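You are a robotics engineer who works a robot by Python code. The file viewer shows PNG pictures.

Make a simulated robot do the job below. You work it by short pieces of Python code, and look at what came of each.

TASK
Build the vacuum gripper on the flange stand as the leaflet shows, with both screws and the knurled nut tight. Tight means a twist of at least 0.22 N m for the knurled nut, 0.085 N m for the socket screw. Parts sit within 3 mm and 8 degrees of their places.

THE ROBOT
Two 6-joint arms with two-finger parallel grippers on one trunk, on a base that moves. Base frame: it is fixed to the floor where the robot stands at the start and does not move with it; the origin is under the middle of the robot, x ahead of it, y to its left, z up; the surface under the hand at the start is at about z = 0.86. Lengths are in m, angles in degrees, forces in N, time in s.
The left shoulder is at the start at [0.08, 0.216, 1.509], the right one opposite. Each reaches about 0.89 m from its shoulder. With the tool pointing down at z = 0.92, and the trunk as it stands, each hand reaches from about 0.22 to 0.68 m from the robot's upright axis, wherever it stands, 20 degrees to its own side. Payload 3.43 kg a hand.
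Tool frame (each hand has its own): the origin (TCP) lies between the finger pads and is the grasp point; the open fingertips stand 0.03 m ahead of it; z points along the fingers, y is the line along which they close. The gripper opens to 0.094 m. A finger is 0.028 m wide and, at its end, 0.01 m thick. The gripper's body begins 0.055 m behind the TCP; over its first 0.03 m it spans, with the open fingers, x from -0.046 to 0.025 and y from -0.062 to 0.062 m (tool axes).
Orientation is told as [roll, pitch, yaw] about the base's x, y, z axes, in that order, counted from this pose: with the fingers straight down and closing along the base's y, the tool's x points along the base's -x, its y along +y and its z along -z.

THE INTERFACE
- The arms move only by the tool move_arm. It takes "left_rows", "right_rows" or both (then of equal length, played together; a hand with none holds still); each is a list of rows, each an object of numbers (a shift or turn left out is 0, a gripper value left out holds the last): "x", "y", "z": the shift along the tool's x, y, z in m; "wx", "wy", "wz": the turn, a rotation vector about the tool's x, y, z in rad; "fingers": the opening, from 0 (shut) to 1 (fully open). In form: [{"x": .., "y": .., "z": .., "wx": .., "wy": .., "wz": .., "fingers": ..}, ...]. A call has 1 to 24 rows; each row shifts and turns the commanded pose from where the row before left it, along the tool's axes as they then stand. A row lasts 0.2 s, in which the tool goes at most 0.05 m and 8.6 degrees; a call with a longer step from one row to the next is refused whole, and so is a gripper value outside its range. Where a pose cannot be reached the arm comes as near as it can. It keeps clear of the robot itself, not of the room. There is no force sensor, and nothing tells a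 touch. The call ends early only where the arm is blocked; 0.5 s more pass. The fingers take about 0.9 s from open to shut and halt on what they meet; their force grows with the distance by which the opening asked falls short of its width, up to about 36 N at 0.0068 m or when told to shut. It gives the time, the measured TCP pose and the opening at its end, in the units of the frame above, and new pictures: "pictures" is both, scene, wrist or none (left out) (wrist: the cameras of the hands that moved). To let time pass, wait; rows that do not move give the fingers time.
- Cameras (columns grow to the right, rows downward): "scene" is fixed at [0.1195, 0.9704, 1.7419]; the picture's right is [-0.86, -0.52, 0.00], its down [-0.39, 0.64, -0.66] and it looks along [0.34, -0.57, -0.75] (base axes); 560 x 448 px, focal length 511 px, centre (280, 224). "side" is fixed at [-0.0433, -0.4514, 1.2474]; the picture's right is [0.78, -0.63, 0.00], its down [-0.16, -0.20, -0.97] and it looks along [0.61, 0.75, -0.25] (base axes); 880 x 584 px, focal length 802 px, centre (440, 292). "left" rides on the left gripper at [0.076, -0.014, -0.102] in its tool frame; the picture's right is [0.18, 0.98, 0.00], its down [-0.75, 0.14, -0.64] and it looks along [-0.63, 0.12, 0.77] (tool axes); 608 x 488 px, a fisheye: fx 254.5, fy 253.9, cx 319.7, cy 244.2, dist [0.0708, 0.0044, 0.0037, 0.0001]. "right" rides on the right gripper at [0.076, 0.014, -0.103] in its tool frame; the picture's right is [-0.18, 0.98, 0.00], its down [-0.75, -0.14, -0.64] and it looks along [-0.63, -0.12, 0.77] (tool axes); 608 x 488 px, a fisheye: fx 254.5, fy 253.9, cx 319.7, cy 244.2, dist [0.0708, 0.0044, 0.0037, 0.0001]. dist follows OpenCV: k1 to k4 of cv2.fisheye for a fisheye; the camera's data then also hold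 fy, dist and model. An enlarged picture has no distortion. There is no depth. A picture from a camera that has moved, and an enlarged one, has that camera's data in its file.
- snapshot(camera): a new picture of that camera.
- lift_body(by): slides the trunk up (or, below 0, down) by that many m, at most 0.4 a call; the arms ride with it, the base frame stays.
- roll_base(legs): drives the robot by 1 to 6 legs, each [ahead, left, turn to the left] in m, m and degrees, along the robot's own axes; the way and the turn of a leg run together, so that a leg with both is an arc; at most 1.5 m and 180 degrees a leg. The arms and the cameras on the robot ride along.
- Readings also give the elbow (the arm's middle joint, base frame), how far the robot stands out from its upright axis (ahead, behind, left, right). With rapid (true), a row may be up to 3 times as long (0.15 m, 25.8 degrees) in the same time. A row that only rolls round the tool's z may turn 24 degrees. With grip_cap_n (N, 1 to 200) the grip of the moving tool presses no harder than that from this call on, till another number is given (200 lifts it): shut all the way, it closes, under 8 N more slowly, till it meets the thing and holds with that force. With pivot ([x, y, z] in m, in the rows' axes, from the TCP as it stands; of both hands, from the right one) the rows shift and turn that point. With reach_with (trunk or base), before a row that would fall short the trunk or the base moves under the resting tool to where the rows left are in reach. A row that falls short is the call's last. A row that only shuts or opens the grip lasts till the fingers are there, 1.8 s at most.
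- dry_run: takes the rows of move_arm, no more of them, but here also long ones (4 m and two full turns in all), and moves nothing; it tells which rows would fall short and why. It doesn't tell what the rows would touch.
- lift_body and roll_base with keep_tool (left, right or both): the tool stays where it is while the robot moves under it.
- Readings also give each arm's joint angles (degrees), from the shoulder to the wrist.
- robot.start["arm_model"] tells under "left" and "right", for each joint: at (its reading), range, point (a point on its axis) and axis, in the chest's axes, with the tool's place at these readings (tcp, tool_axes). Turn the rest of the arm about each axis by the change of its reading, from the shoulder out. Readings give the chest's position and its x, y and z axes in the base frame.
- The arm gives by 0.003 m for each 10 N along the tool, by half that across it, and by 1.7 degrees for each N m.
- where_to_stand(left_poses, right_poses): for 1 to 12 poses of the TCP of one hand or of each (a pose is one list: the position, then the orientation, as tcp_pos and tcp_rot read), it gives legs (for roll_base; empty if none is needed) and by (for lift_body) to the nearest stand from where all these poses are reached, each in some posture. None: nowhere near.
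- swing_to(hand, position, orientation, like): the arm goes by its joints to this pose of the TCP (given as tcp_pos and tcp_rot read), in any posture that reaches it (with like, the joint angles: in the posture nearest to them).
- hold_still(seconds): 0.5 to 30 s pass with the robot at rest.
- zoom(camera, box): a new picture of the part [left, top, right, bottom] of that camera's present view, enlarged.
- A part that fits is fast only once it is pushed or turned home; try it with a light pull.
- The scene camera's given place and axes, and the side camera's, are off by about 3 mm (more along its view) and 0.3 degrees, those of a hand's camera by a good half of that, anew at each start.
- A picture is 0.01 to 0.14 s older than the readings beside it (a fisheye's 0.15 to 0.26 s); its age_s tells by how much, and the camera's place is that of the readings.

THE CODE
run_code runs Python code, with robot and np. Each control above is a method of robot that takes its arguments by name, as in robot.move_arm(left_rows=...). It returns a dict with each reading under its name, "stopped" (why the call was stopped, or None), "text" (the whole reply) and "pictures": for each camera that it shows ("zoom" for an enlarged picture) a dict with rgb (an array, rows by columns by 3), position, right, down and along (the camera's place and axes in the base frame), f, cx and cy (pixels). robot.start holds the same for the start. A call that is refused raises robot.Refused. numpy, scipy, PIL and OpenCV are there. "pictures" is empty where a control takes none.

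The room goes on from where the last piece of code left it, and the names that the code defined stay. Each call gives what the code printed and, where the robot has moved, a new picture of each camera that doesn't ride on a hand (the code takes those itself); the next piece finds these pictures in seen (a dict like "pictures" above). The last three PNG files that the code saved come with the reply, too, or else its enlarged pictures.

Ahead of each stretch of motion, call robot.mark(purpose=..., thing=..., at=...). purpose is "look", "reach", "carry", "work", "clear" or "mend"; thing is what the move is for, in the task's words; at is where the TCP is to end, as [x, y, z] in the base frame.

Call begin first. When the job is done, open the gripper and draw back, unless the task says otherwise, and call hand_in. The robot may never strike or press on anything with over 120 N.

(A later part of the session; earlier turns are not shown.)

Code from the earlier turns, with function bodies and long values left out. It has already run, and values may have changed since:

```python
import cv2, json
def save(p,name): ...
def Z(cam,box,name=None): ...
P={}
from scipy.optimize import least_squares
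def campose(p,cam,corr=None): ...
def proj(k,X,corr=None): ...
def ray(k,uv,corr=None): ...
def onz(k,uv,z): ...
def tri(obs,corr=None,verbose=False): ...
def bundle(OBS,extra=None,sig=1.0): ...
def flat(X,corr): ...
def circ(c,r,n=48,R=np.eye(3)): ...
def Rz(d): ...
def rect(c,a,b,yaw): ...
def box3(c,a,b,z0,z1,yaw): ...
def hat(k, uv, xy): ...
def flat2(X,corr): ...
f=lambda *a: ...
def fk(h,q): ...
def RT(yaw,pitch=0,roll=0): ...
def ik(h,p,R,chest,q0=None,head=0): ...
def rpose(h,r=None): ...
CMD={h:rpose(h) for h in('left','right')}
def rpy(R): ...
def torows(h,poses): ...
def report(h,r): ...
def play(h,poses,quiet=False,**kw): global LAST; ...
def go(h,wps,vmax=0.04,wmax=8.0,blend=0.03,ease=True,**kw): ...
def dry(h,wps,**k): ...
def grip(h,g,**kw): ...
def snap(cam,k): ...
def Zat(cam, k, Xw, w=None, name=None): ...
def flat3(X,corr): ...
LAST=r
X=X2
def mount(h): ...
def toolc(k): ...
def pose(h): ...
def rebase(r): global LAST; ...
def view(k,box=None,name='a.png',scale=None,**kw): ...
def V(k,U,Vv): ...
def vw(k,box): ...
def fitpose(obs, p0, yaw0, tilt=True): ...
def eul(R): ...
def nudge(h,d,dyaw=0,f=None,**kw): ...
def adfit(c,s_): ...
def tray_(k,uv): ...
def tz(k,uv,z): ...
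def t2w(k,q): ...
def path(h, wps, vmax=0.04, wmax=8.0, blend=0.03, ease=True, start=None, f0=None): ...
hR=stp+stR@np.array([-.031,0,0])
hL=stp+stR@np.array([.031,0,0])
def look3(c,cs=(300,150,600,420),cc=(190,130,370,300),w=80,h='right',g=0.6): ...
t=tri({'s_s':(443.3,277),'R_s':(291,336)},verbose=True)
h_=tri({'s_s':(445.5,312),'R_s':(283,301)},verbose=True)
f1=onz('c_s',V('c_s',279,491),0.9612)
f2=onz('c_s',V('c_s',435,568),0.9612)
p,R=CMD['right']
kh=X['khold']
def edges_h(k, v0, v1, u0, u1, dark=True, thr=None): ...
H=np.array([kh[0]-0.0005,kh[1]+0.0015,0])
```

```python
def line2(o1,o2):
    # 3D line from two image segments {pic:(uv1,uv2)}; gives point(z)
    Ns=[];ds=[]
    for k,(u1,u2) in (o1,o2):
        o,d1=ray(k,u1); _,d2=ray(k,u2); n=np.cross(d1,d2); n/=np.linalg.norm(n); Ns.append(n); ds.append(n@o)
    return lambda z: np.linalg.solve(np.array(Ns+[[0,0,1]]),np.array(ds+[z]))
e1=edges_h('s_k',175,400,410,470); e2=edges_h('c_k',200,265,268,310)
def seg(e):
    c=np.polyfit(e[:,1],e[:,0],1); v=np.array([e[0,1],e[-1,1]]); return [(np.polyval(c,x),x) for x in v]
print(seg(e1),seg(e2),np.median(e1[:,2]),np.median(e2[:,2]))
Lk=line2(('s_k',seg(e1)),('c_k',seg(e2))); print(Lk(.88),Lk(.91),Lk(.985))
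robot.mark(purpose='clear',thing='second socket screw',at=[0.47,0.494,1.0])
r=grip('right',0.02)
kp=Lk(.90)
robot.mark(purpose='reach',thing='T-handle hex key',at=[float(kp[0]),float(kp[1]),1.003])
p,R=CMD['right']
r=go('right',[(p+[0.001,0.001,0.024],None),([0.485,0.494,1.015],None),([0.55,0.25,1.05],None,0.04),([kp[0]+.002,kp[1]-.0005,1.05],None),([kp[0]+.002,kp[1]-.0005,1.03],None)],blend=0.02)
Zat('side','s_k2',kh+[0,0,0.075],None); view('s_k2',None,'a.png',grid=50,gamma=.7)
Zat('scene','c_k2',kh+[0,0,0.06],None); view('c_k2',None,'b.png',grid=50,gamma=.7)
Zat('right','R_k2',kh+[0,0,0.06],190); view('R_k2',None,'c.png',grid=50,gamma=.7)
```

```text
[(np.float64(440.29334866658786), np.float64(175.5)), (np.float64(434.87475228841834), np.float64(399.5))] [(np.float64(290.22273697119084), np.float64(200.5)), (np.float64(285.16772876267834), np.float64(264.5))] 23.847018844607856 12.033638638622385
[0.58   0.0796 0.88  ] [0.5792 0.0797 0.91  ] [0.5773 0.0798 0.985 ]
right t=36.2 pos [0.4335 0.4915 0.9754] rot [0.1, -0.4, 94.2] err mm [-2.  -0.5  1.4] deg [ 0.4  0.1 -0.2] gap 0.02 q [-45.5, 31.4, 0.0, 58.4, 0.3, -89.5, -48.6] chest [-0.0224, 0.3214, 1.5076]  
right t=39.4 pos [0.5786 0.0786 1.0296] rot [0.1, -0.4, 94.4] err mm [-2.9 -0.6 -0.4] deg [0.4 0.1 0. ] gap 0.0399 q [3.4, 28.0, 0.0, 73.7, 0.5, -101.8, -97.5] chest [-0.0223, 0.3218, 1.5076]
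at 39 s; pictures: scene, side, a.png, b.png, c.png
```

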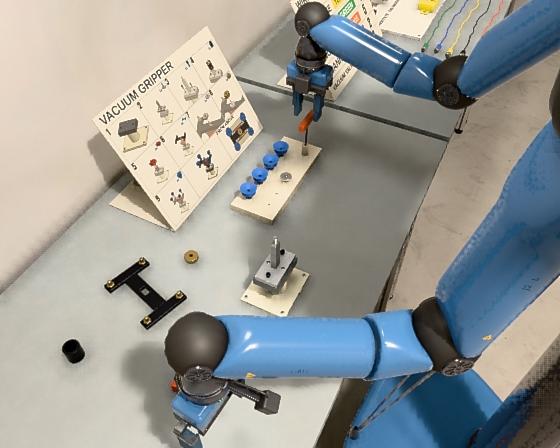

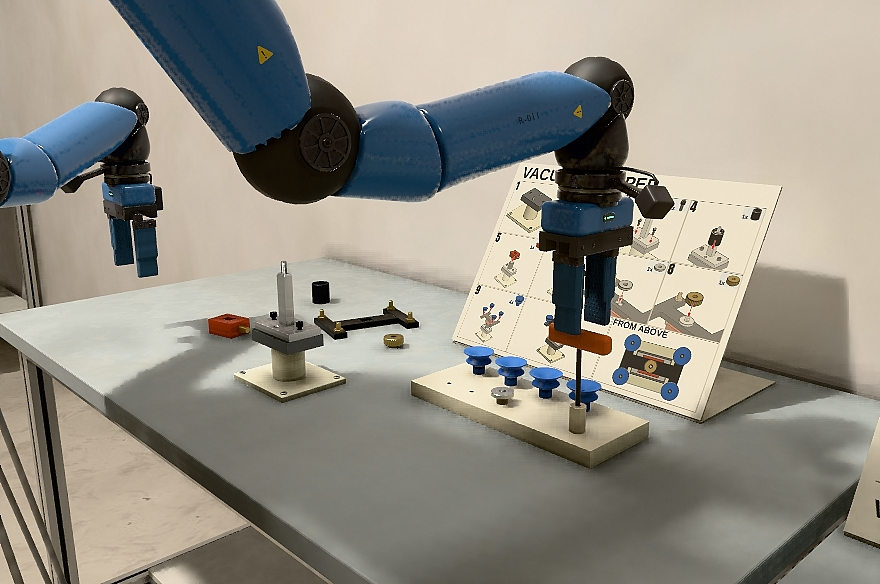

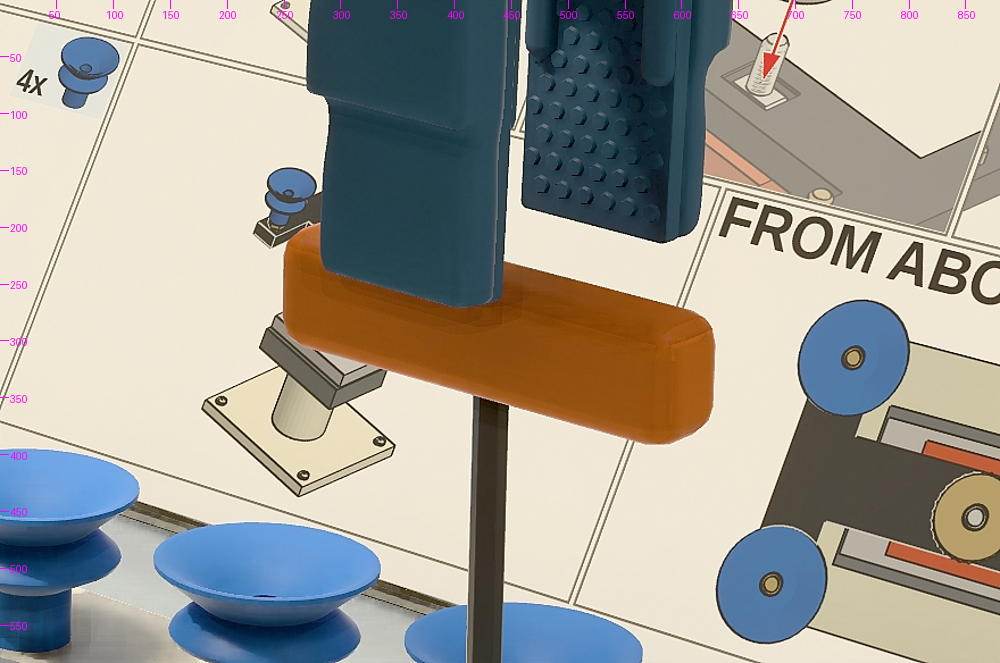

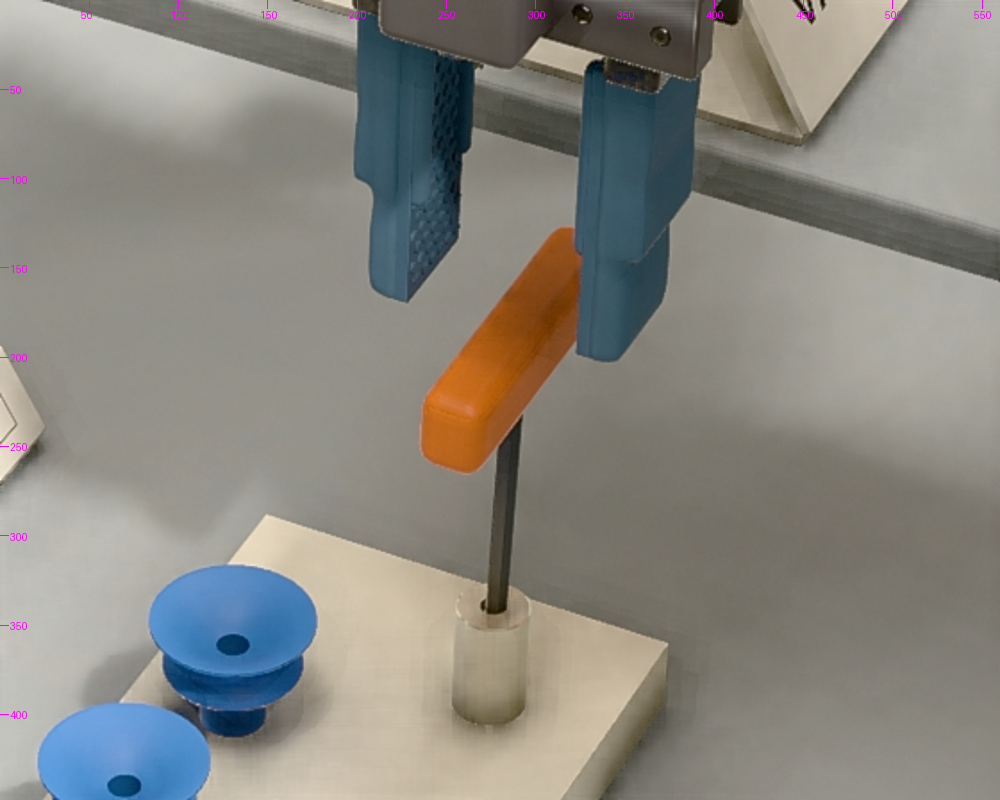

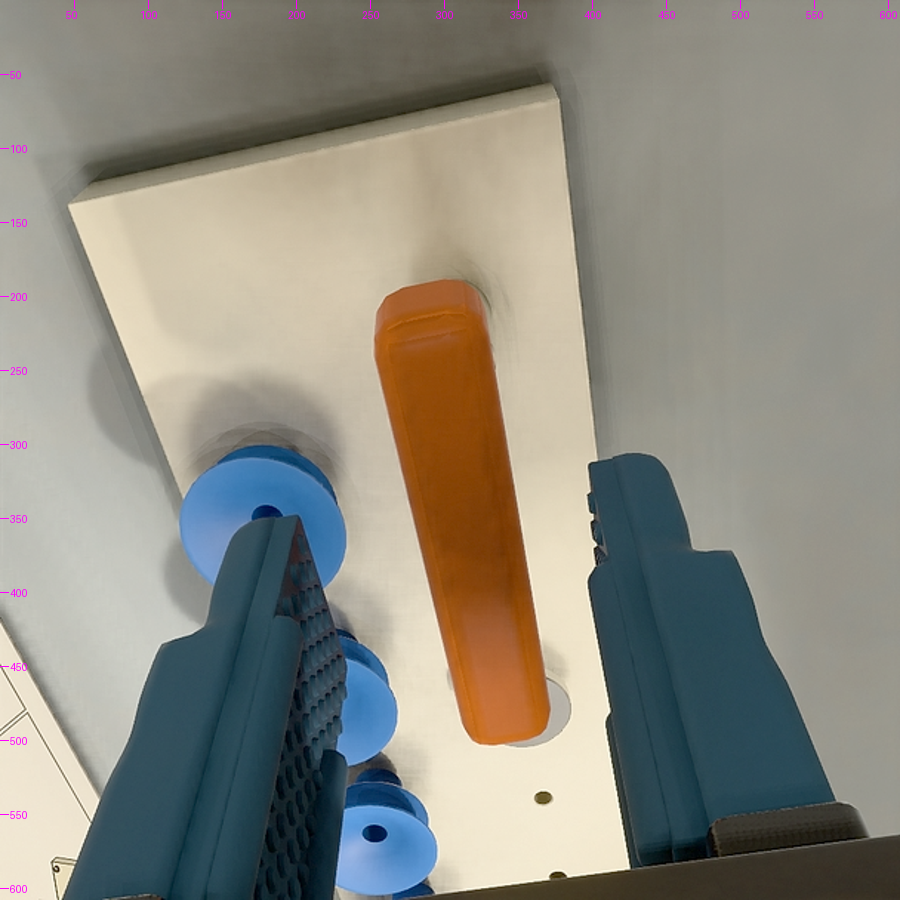

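```python
def fingerfit(h,obs,gap=None,R=None):
    gap=gap or LAST[h+'_finger_gap']; 
    if R is None: snap(h,h[0].upper()+'_'); R=toolc(h[0].upper()+'_')[1]
    f=lambda p: np.concatenate([proj(k,p+R@np.array([sx*0.0137,sy*(gap/2+0.0009),0.03]))-uv for k,sx,sy,uv in obs])
    s=least_squares(f,rpose(h)[0],x_scale=1e-3); print('tcp',s.x,np.round(rpy(R),2),np.round(s.fun,1)); return s.x,R
p,R=fingerfit('right',[('s_k2',-1,-1,(460,183)),('s_k2',1,-1,(585,214)),('s_k2',1,1,(443,262)),('c_k2',-1,-1,(228,169)),('c_k2',1,-1,(257,133)),('c_k2',-1,1,(322,197))])
print(toolc('R_k2')[0]); print('shaft in tool',[R.T@(Lk(z)-p) for z in(.88,.985)])
Hh=Lk(.9855)
view('R_k2',None,'c.png',grid=50,gamma=.7,lines=[L+toolc('R_k2')[0]-p for L in box3(Hh,0.075,0.015,0.9765,0.9945,94.4)])
```

```text
tcp [0.5789 0.0775 1.0288] [ 0.07 -0.4  94.35] [ 0.5 -2.2  1.4 -0.1 -0.9  1.   0.1  1.  -0.   0.7  1.   1.8]
[0.5787 0.078  1.0282]
shaft in tool [array([-0.001 , -0.0014,  0.1488]), array([-0.0021,  0.0014,  0.0438])]
at 39 s; pictures: c.png
```

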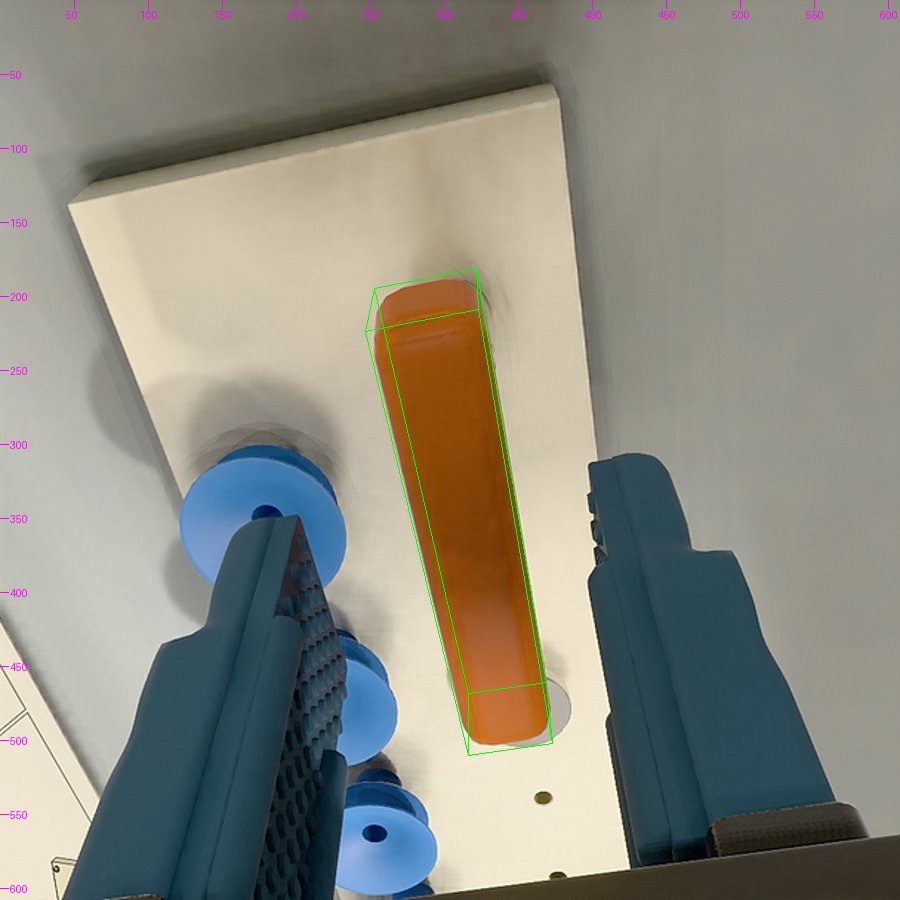

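```python
r=nudge('right',[0.0005,0.0,-0.0255],f=0.026,vmax=0.012)
Zat('side','s_k2',kh+[0,0,0.075],None); view('s_k2',(250,150,700,450),'a.png',grid=20,gamma=.7)
Zat('scene','c_k2',kh+[0,0,0.06],None); view('c_k2',(180,100,420,300),'b.png',grid=20,gamma=.7)
```

```text
right t=40.4 pos [0.5786 0.0794 1.003 ] rot [0.1, -0.4, 94.4] err mm [-3.4  0.2 -1.5] deg [0.4 0.1 0. ] gap 0.0257 q [3.2, 27.8, 0.0, 69.4, 0.5, -97.3, -97.3] chest [-0.0223, 0.3212, 1.5076]
at 40 s; pictures: scene, side, a.png, b.png
```

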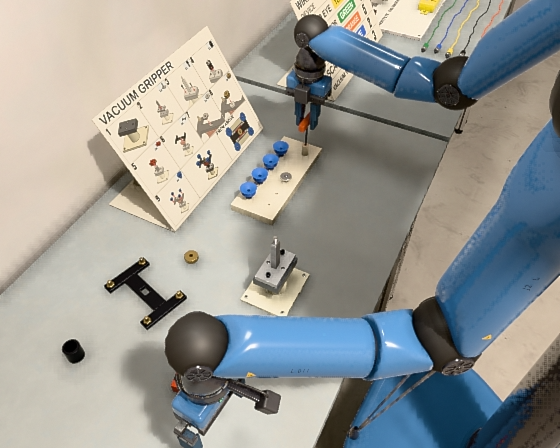

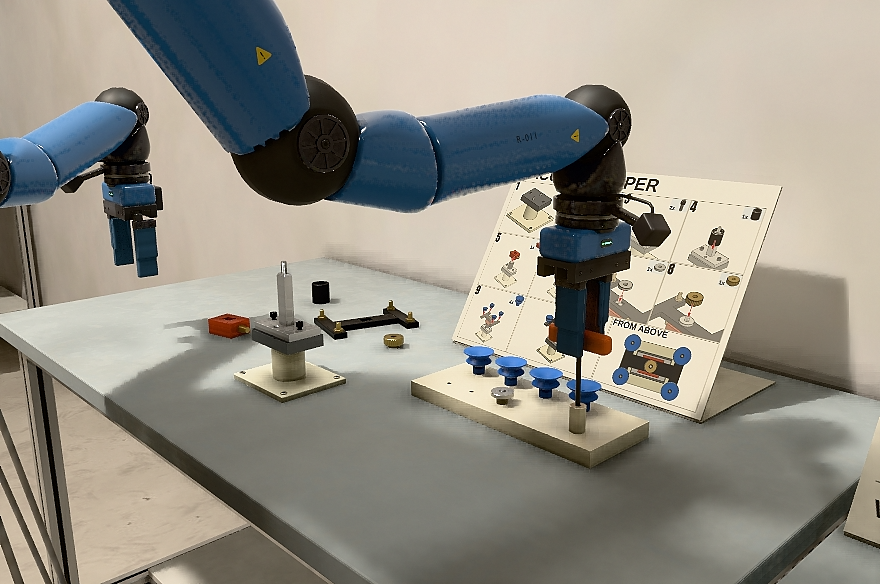

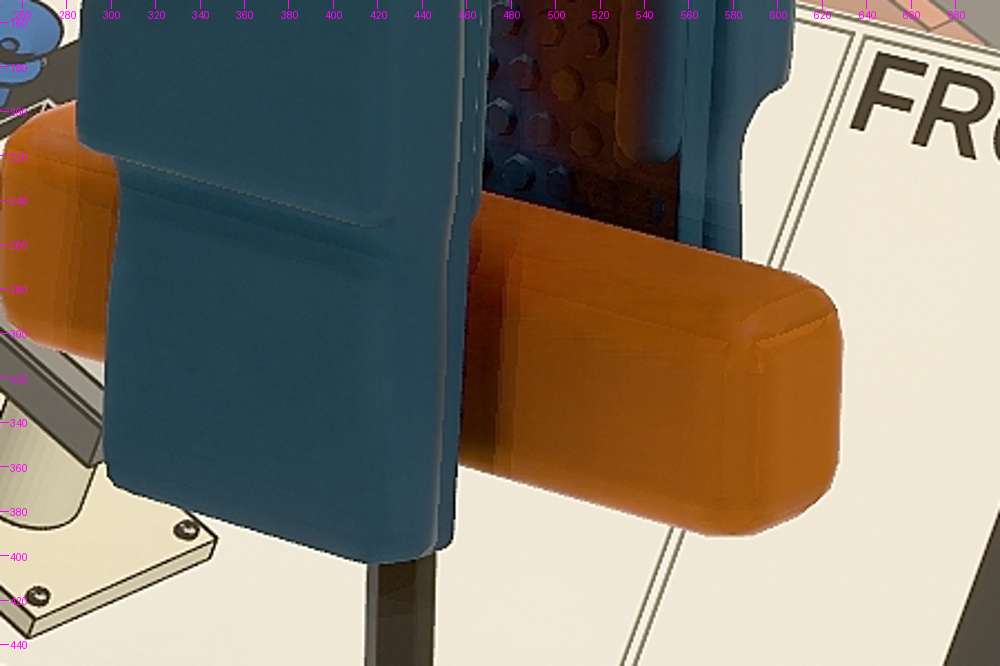

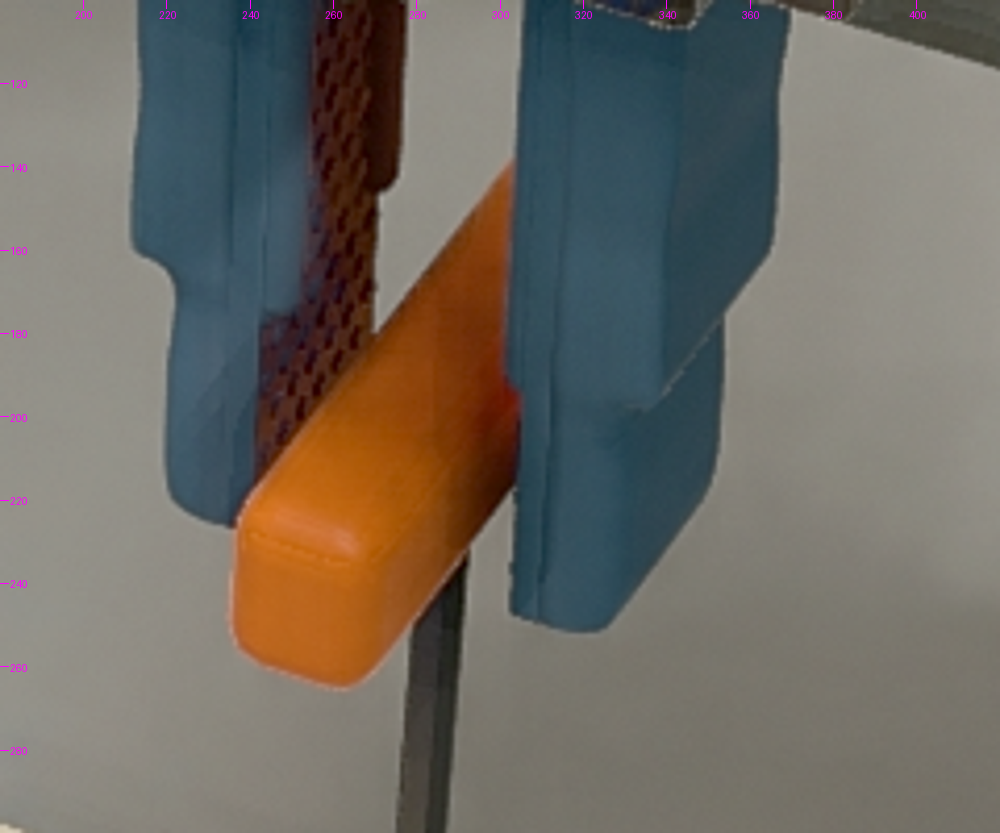

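```python
p,R=fingerfit('right',[('s_k2',1,1,(454,395.5)),('c_k2',-1,1,(302,247))])
print('shaft in tool',[R.T@(Lk(z)-p) for z in(.88,.985)])
p_,R=fingerfit('right',[('s_k2',1,1,(454,395.5)),('c_k2',-1,1,(302,247))],gap=0.0257)
```

```text
tcp [0.5789 0.079  1.0028] [ 0.22 -0.33 94.41] [ 0.3 -0.3  0.4  1. ]
shaft in tool [array([ 0.0001, -0.0016,  0.1228]), array([-0.0008,  0.0015,  0.0178])]
tcp [0.5789 0.079  1.0028] [ 0.22 -0.33 94.41] [ 0.3 -0.3  0.4  1. ]
at 40 s; pictures: none, as the robot has not moved
```

```python
r=grip('right',0.0)
KEYHOME=(CMD['right'][0].copy(),CMD['right'][1].copy())
robot.mark(purpose='carry',thing='T-handle hex key',at=[float(hR[0]),float(hR[1]),1.08])
r=nudge('right',[0.0005,0,0.06],vmax=0.015)
Zat('side','s_k3',kh+[0,0,0.075],260); view('s_k3',(250,0,650,584),'a.png',grid=20,gamma=.7)
Zat('scene','c_k3',kh+[0,0,0.07],94); view('c_k3',(150,0,420,448),'b.png',grid=20,gamma=.7)
Zat('right','R_k3',kh+[0,0,0.03],80); view('R_k3',None,'c.png',grid=50,gamma=.7)
```

```text
right t=41.2 pos [0.5789 0.0795 1.0026] rot [0.1, -0.4, 94.4] err mm [-3.1  0.3 -1.9] deg [0.4 0.1 0. ] gap 0.0148 q [3.2, 27.8, 0.0, 69.2, 0.5, -97.2, -97.3] chest [-0.0223, 0.3213, 1.5076]  
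right t=42.7 pos [0.582  0.0792 1.0624] rot [0.0, -0.3, 94.4] err mm [-0.5  0.  -2.1] deg [0.3 0.  0. ] gap 0.0148 q [3.3, 29.0, 0.0, 78.1, 0.5, -107.2, -97.3] chest [-0.0224, 0.3215, 1.5076]
at 43 s; pictures: scene, side, a.png, b.png, c.png
```

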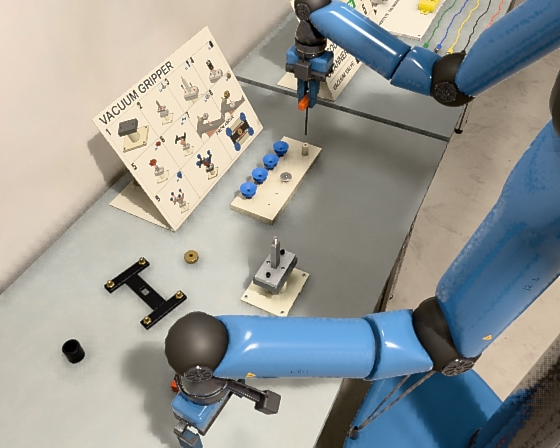

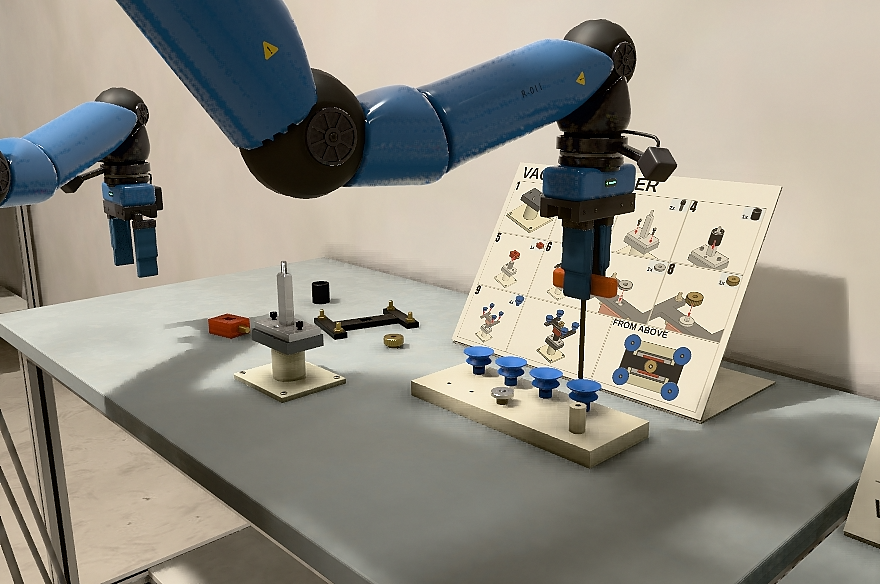

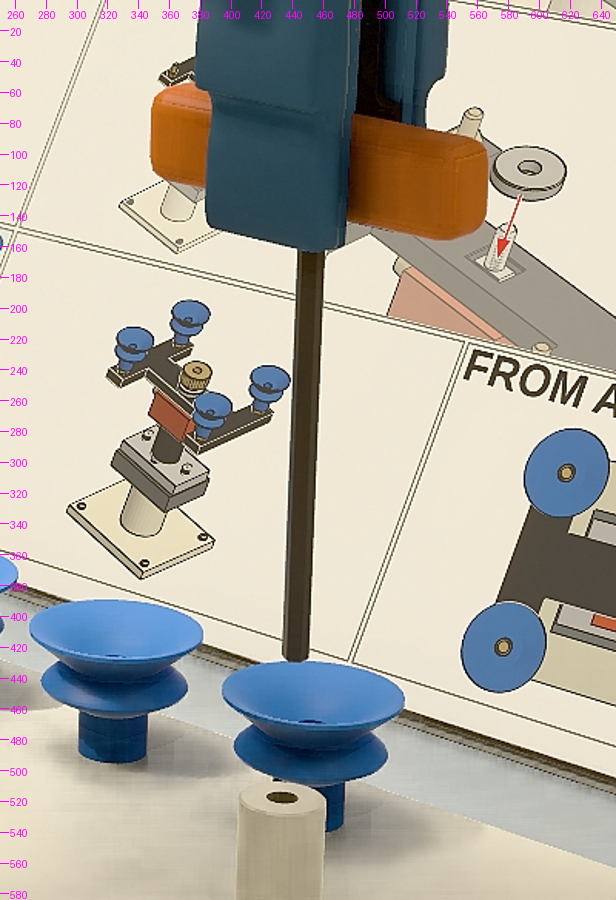

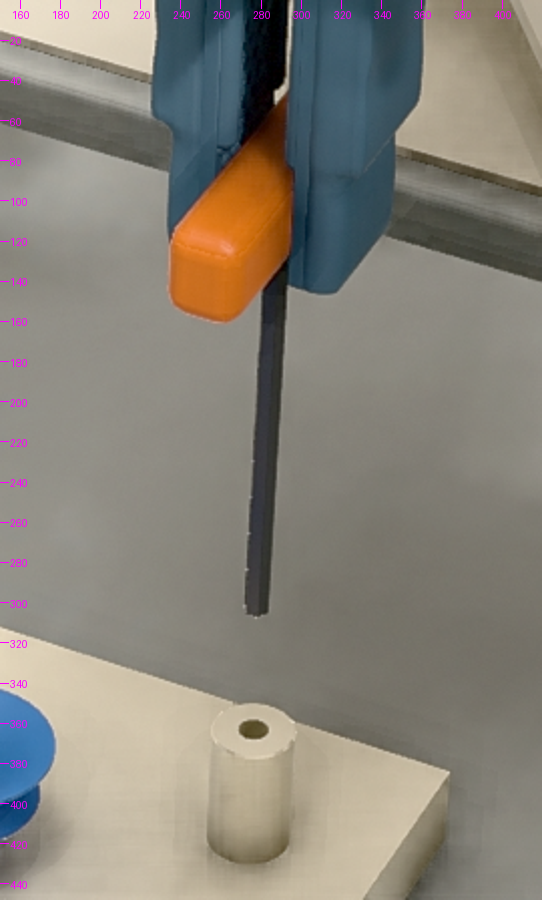

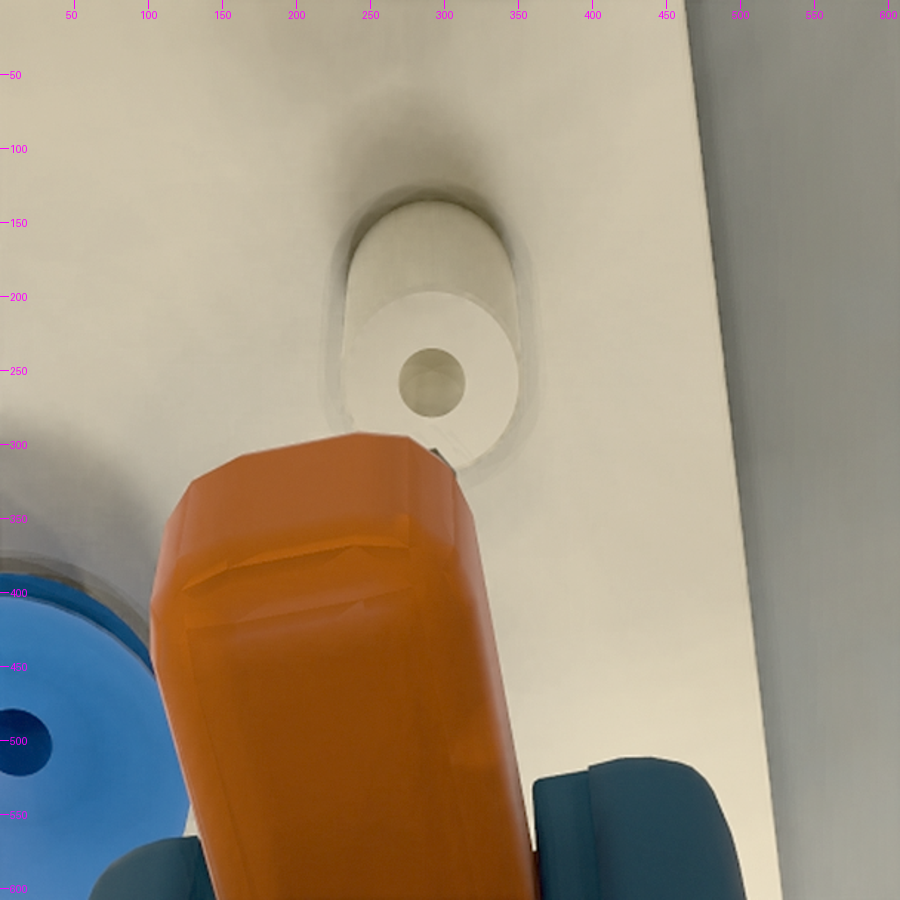

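```python
tp=tri({'s_k3':(442,427),'c_k3':(277.5,304)},verbose=True)
p,R=fingerfit('right',[('s_k3',1,1,(473,159.5)),('c_k3',-1,1,(294,142))])
e1=edges_h('s_k3',370,420,425,462); e1b=edges_h('s_k3',205,260,428,472); e2=edges_h('c_k3',170,295,262,305)
Lk=line2(('s_k3',seg(np.vstack([e1b,e1]))),('c_k3',seg(e2)))
print('tip tool',R.T@(tp-p),[R.T@(Lk(z)-p) for z in(tp[2],tp[2]+.09)])
Zat('side','s_k4',tp+[0,0,0.02],None); view('s_k4',(390,330,490,430),'a.png',gamma=.4,grid=10)
o,_=ray('s_k4',(440,380)); print('view az',np.degrees(np.arctan2(*(tp-o)[1::-1])), np.linalg.norm(tp-o), P['s_k4']['f'])
im=P['s_k4']['rgb'].astype(float).mean(2); print(np.round(im[360:366,415:465].mean(0)))
for uv in [(353,312),(330,345),(286,342),(263,309),(286,275),(330,277)]:
    q=onz('R_hex1',uv,.949)-onz('R_hex1',(307.5,310),.949); print(np.round(np.degrees(np.arctan2(q[1],q[0]))%60,1),np.round(np.linalg.norm(q)*1000,2))
```

```text
[0.5811 0.079  0.9406] {'s_k3': [0.1, -0.1], 'c_k3': [0.1, 0.2]}
tcp [0.5801 0.0785 1.063 ] [ 0.03 -0.34 94.36] [ 0.4 -0.5  0.2  0.7]
tip tool [ 0.0003 -0.0011  0.1224] [array([ 0.0002, -0.0011,  0.1224]), array([-0.0003, -0.0003,  0.0324])]
view az 40.55676279837512 0.8753883248143837 4780.8
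[217. 217. 217. 217. 216. 217. 216. 216. 216. 220. 242.  38.  55.  60.  60.  65.  37.  22.  24.  24.  24.  24.  24.  23.  24.  23.  24.  24.  24.
  24.  25.  25.  23.  27.  32.  31.  31.  32.  32.  34.  27.  26. 162. 239. 217. 217. 217. 217. 217. 217.]
50.5 3.1
52.3 3.2
53.3 2.96
52.0 3.03
51.2 3.09
53.0 3.0
at 43 s; pictures: a.png
```

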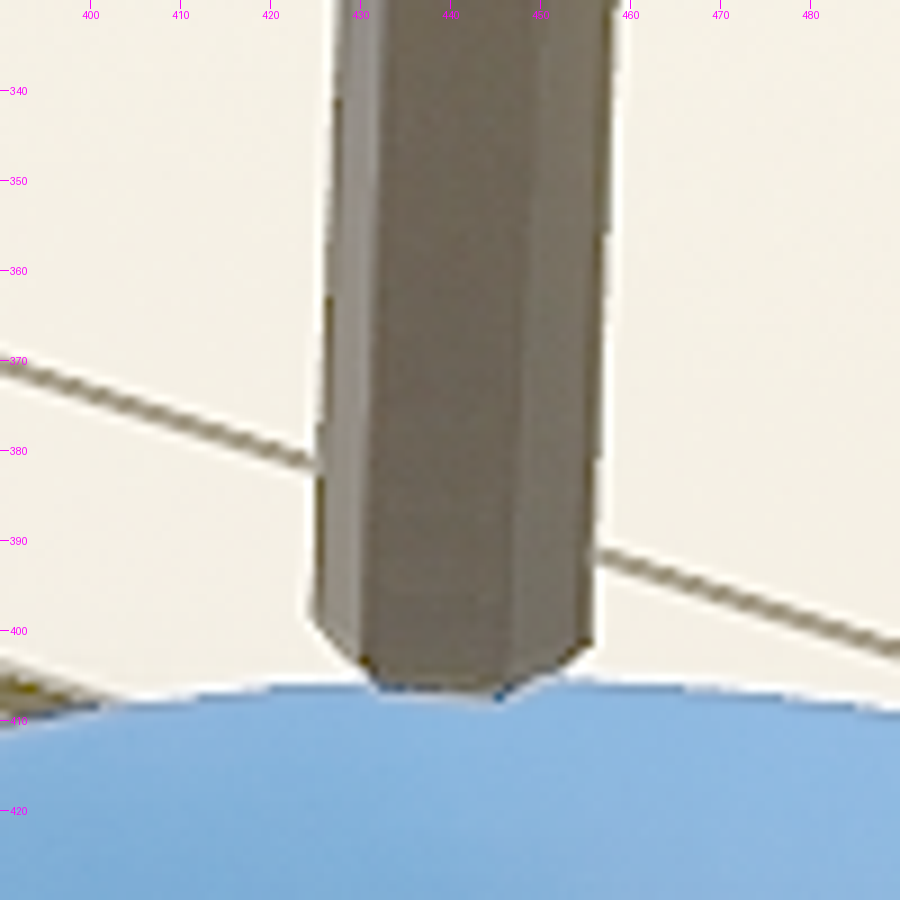

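```python
TIP=np.array([0.0003,-0.0011,0.1224])
SB=[215,280,362,378]; CB=[228,218,322,293]
def two(tag='',sb=(260,150,620,390),cb=(170,130,400,360),g=0.55,**k):
    P['s_w'+tag]=Z('side',SB); P['c_w'+tag]=Z('scene',CB)
    view('s_w'+tag,sb,'a.png',gamma=g,**k); view('c_w'+tag,cb,'b.png',gamma=g,**k)
two('0')
```

```text
at 43 s; pictures: a.png, b.png
```

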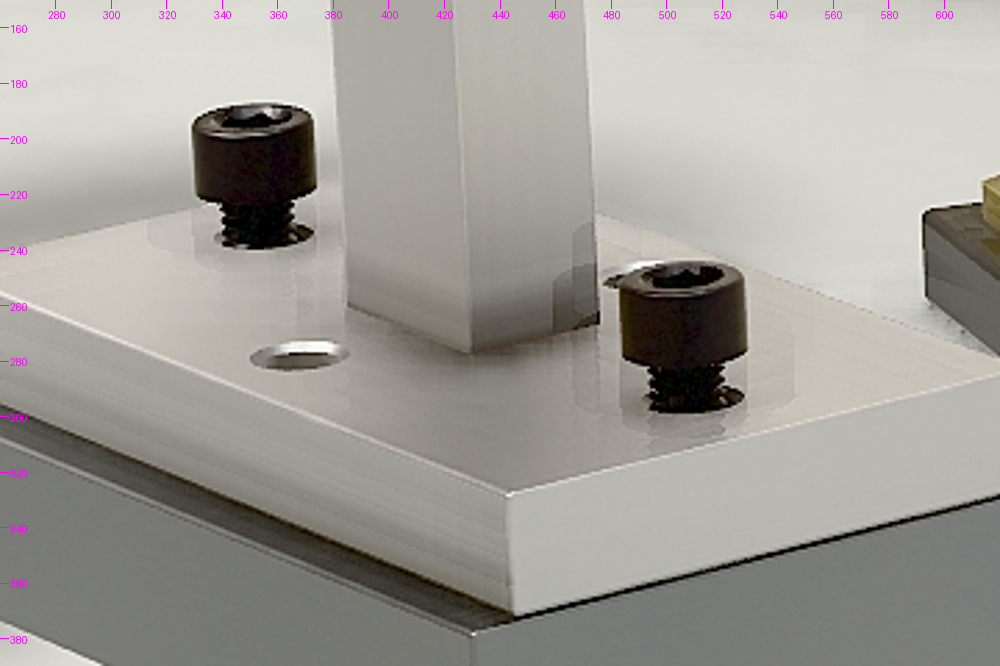

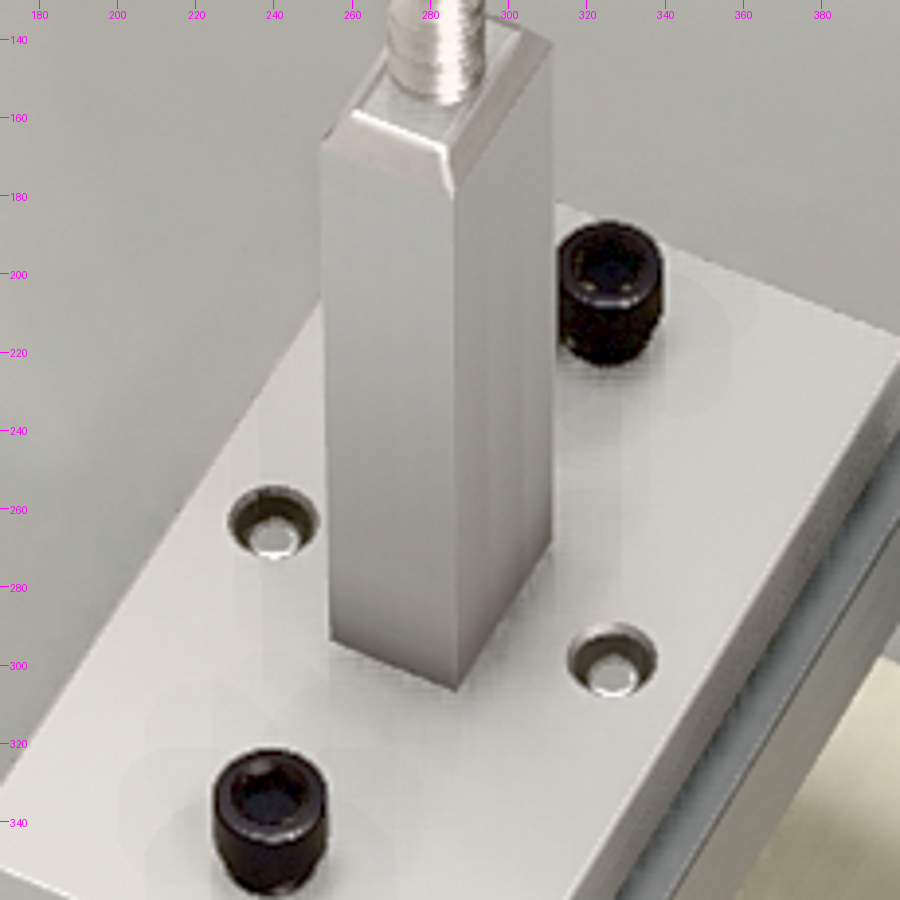

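```python
H1=tri({'s_w0':(505.5,249.5),'c_w0':(325.7,197)},verbose=True); H2=tri({'s_w0':(350.7,192.3),'c_w0':(239.2,332.5)},verbose=True)
print(tri({'s_w0':(355,235)}|{'c_w0':(239.5,348.5)},verbose=True))
def tcp_for(tip,yaw): R=RT(yaw); return np.array(tip)-R@TIP,R
pt,Rt=tcp_for(H1+[0.001,-0.0005,0.007],202)
w=[([0.53,0.25,1.088],RT(140)),([pt[0],pt[1],1.088],Rt),(pt,None)]
dry('right',w,blend=0.008)
```

```text
[0.4385 0.4294 0.9495] {'s_w0': [-0.1, 0.1], 'c_w0': [-0.2, -0.2]}
[0.4338 0.4913 0.9495] {'s_w0': [-0.1, 0.1], 'c_w0': [-0.1, -0.1]}
[0.4341 0.4907 0.9396] {'s_w0': [0.3, -0.2], 'c_w0': [0.3, 0.4]}
[0.4341 0.4907 0.9396]
every row is in reach
at 43 s; pictures: scene, side
```

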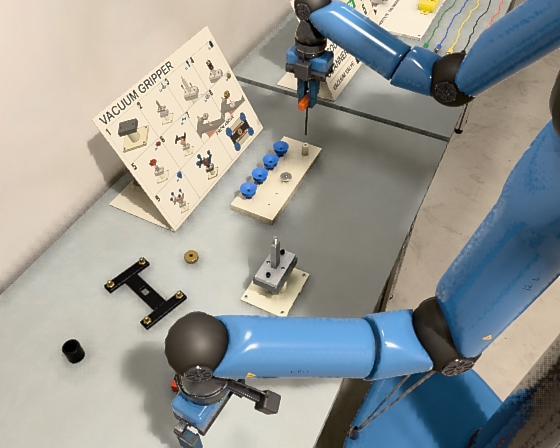

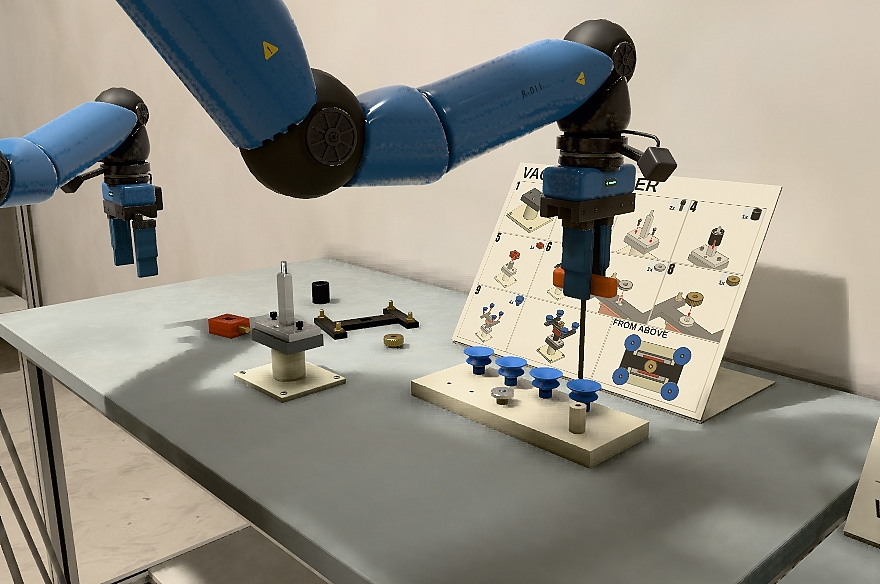

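```python
r=go('right',w,blend=0.008)
two(sb=(420,130,620,330),cb=(270,120,390,240),grid=10)
```

```text
right t=46.1 pos [0.4364 0.429  1.078 ] rot [-0.2, -0.3, -158.4] err mm [-3.2  1.3 -0.9] deg [ 0.1  0.4 -0.4] gap 0.0148 q [-40.1, 25.6, 0.0, 86.6, 0.4, -112.4, -161.2] chest [-0.0223, 0.3215, 1.5076]
at 46 s; pictures: scene, side, a.png, b.png
```

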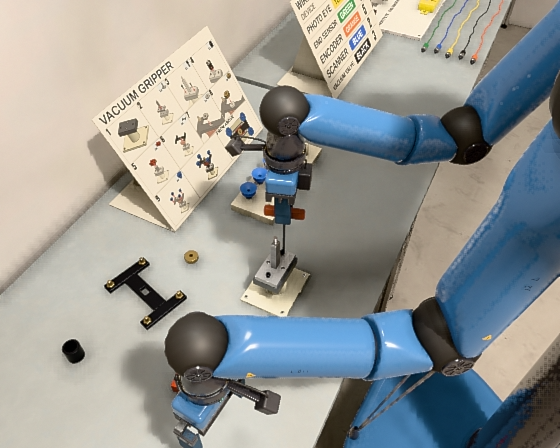

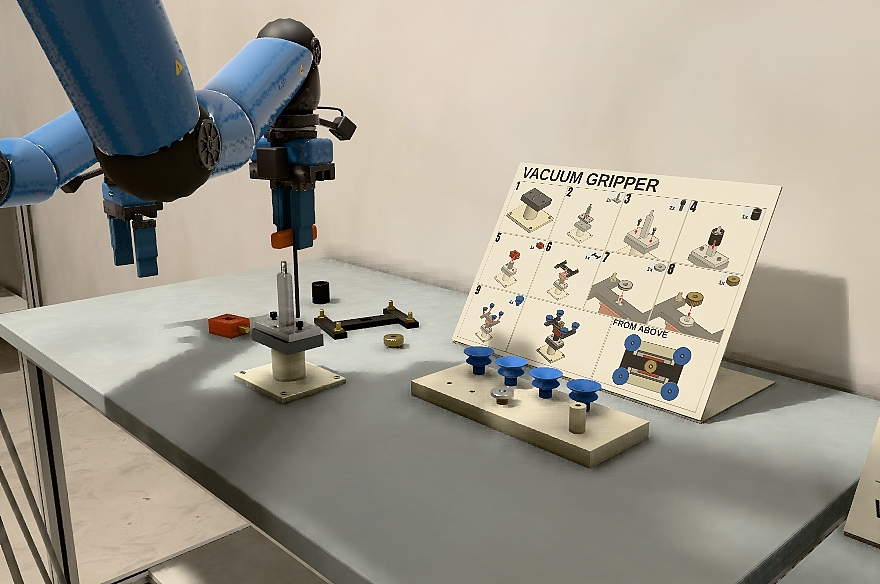

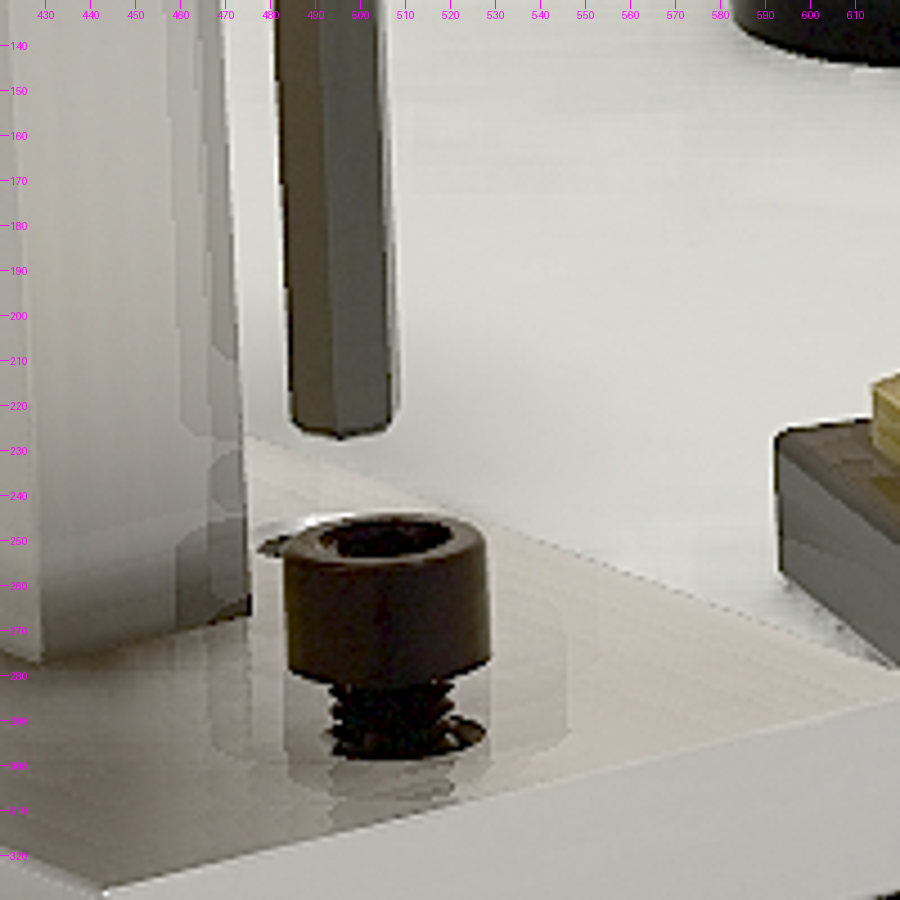

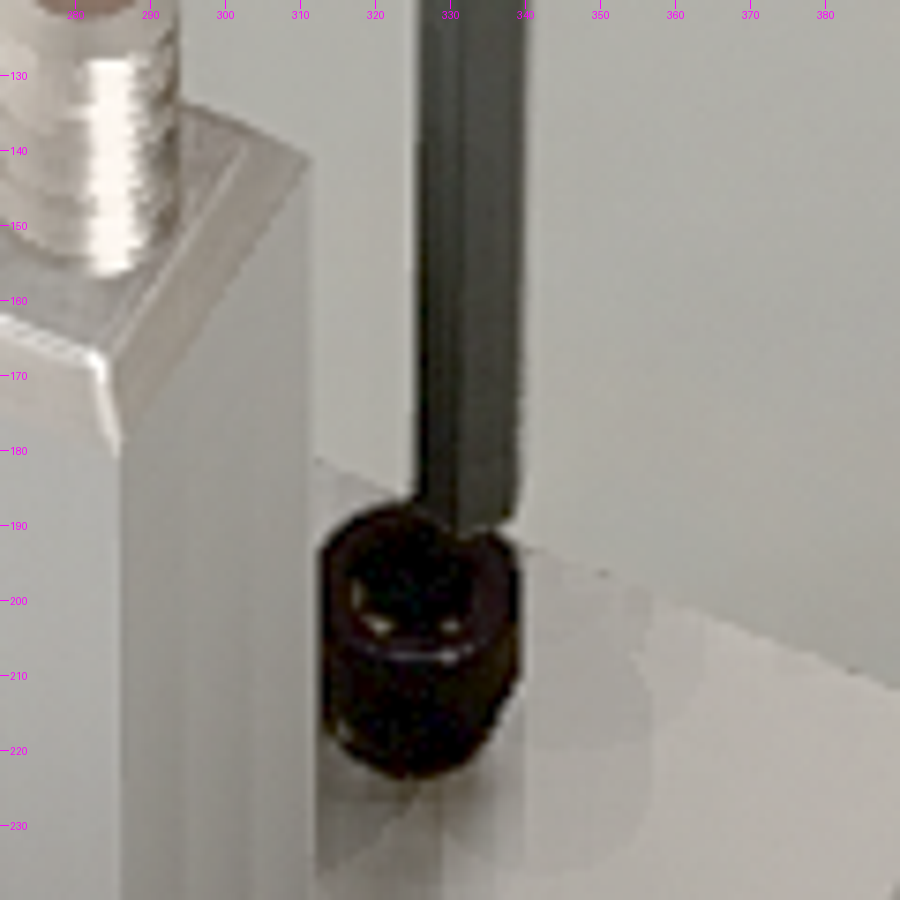

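```python
def strip(k,Xa,Xb,half,n=None):
    # middle of the dark shaft between two world points, from its outer edges
    (ua,va),(ub,vb)=proj(k,np.array([Xa,Xb])); im=cv2.GaussianBlur(P[k]['rgb'].astype(float).mean(2),(1,5),0); out=[]
    for v in range(int(min(va,vb)),int(max(va,vb))):
        if v<0: continue
        uc=ua+(ub-ua)*(v-va)/(vb-va); u0=int(uc-half); row=im[v,u0:u0+2*half]; g=np.diff(row)
        w=(24.5 if k[0]=='s' else 14.5)*P[k]['f']/(4803 if k[0]=='s' else 3043)
        best=max(((-g[i]+g[j],i,j) for i in range(1,len(g)-1) for j in range(i+int(w*.85),min(len(g)-1,i+int(w*1.2)+1))))
        def sub(i,s): a_,b_,c_=s*g[i-1],s*g[i],s*g[i+1]; d=a_-2*b_+c_; return i+(0.5*(a_-c_)/d if d<-1e-6 else 0)
        l,r_=sub(best[1],-1),sub(best[2],1); out.append((u0+1+(l+r_)/2,v+.5,r_-l))
    return np.array(out)
def rseg(e):
    m=np.ones(len(e),bool)
    for _ in range(4):
        c=np.polyfit(e[m,1],e[m,0],1); d=np.abs(np.polyval(c,e[:,1])-e[:,0]); m=d<max(0.7,np.percentile(d,70))
    v=np.array([e[0,1],e[-1,1]]); return [(np.polyval(c,x),x) for x in v]
def shaft(H,z0=0.960,z1=0.985,tag=''):
    A=np.array([H[0],H[1],z0]); B=np.array([H[0],H[1],z1])
    es=strip('s_w'+tag,A,B,28); ec=strip('c_w'+tag,A,B,18)
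    L=line2(('s_w'+tag,rseg(es)),('c_w'+tag,rseg(ec))); zc=(z0+z1)/2
    print('shaft off mm at %.3f'%zc,np.round((L(zc)-H)[:2]*1000,2),'at head',np.round((L(H[2])-H)[:2]*1000,2),'widths',np.median(es[:,2]).round(1),np.median(ec[:,2]).round(1)); return L
L=shaft(H1); tp=tri({'s_w':(496.5,223.5),'c_w':(332,186)},verbose=True); print((tp-H1)*1000)
p,R=pose('right'); print(R.T@(tp-p))
```

```text
shaft off mm at 0.972 [-2.06 -0.82] at head [-2.15 -0.7 ] widths 24.9 14.8
[0.4363 0.4288 0.9559] {'s_w': [0.1, -0.1], 'c_w': [0.1, 0.1]}
[-2.1305 -0.5902  6.4183]
right cam-pose [0.4375 0.428  1.078 ] [  -0.17   -0.26 -158.42] - cmd mm [-2.2  0.2 -0.9] deg [ 0.07  0.31 -0.42]
[-0.0002 -0.0008  0.122 ]
at 46 s; pictures: none, as the robot has not moved
```

```python
robot.mark(purpose='work',thing='first socket screw, with the hex key',at=[float(H1[0]),float(H1[1]),1.068])
r=nudge('right',[0.0018,0.0007,-0.004],0.4,vmax=0.002)
two(sb=(420,130,620,330),cb=(270,120,390,240),grid=10); L=shaft(H1)
```

```text
right t=47.0 pos [0.438  0.4298 1.0749] rot [-0.3, -0.4, -158.0] err mm [-3.4  1.4 -0. ] deg [ 0.1  0.5 -0.4] gap 0.0148 q [-40.1, 25.8, 0.0, 85.6, 0.4, -111.6, -161.7] chest [-0.0223, 0.3214, 1.5076]  
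shaft off mm at 0.972 [0.13 0.14] at head [0.12 0.35] widths 24.7 14.7
at 47 s; pictures: scene, side, a.png, b.png
```

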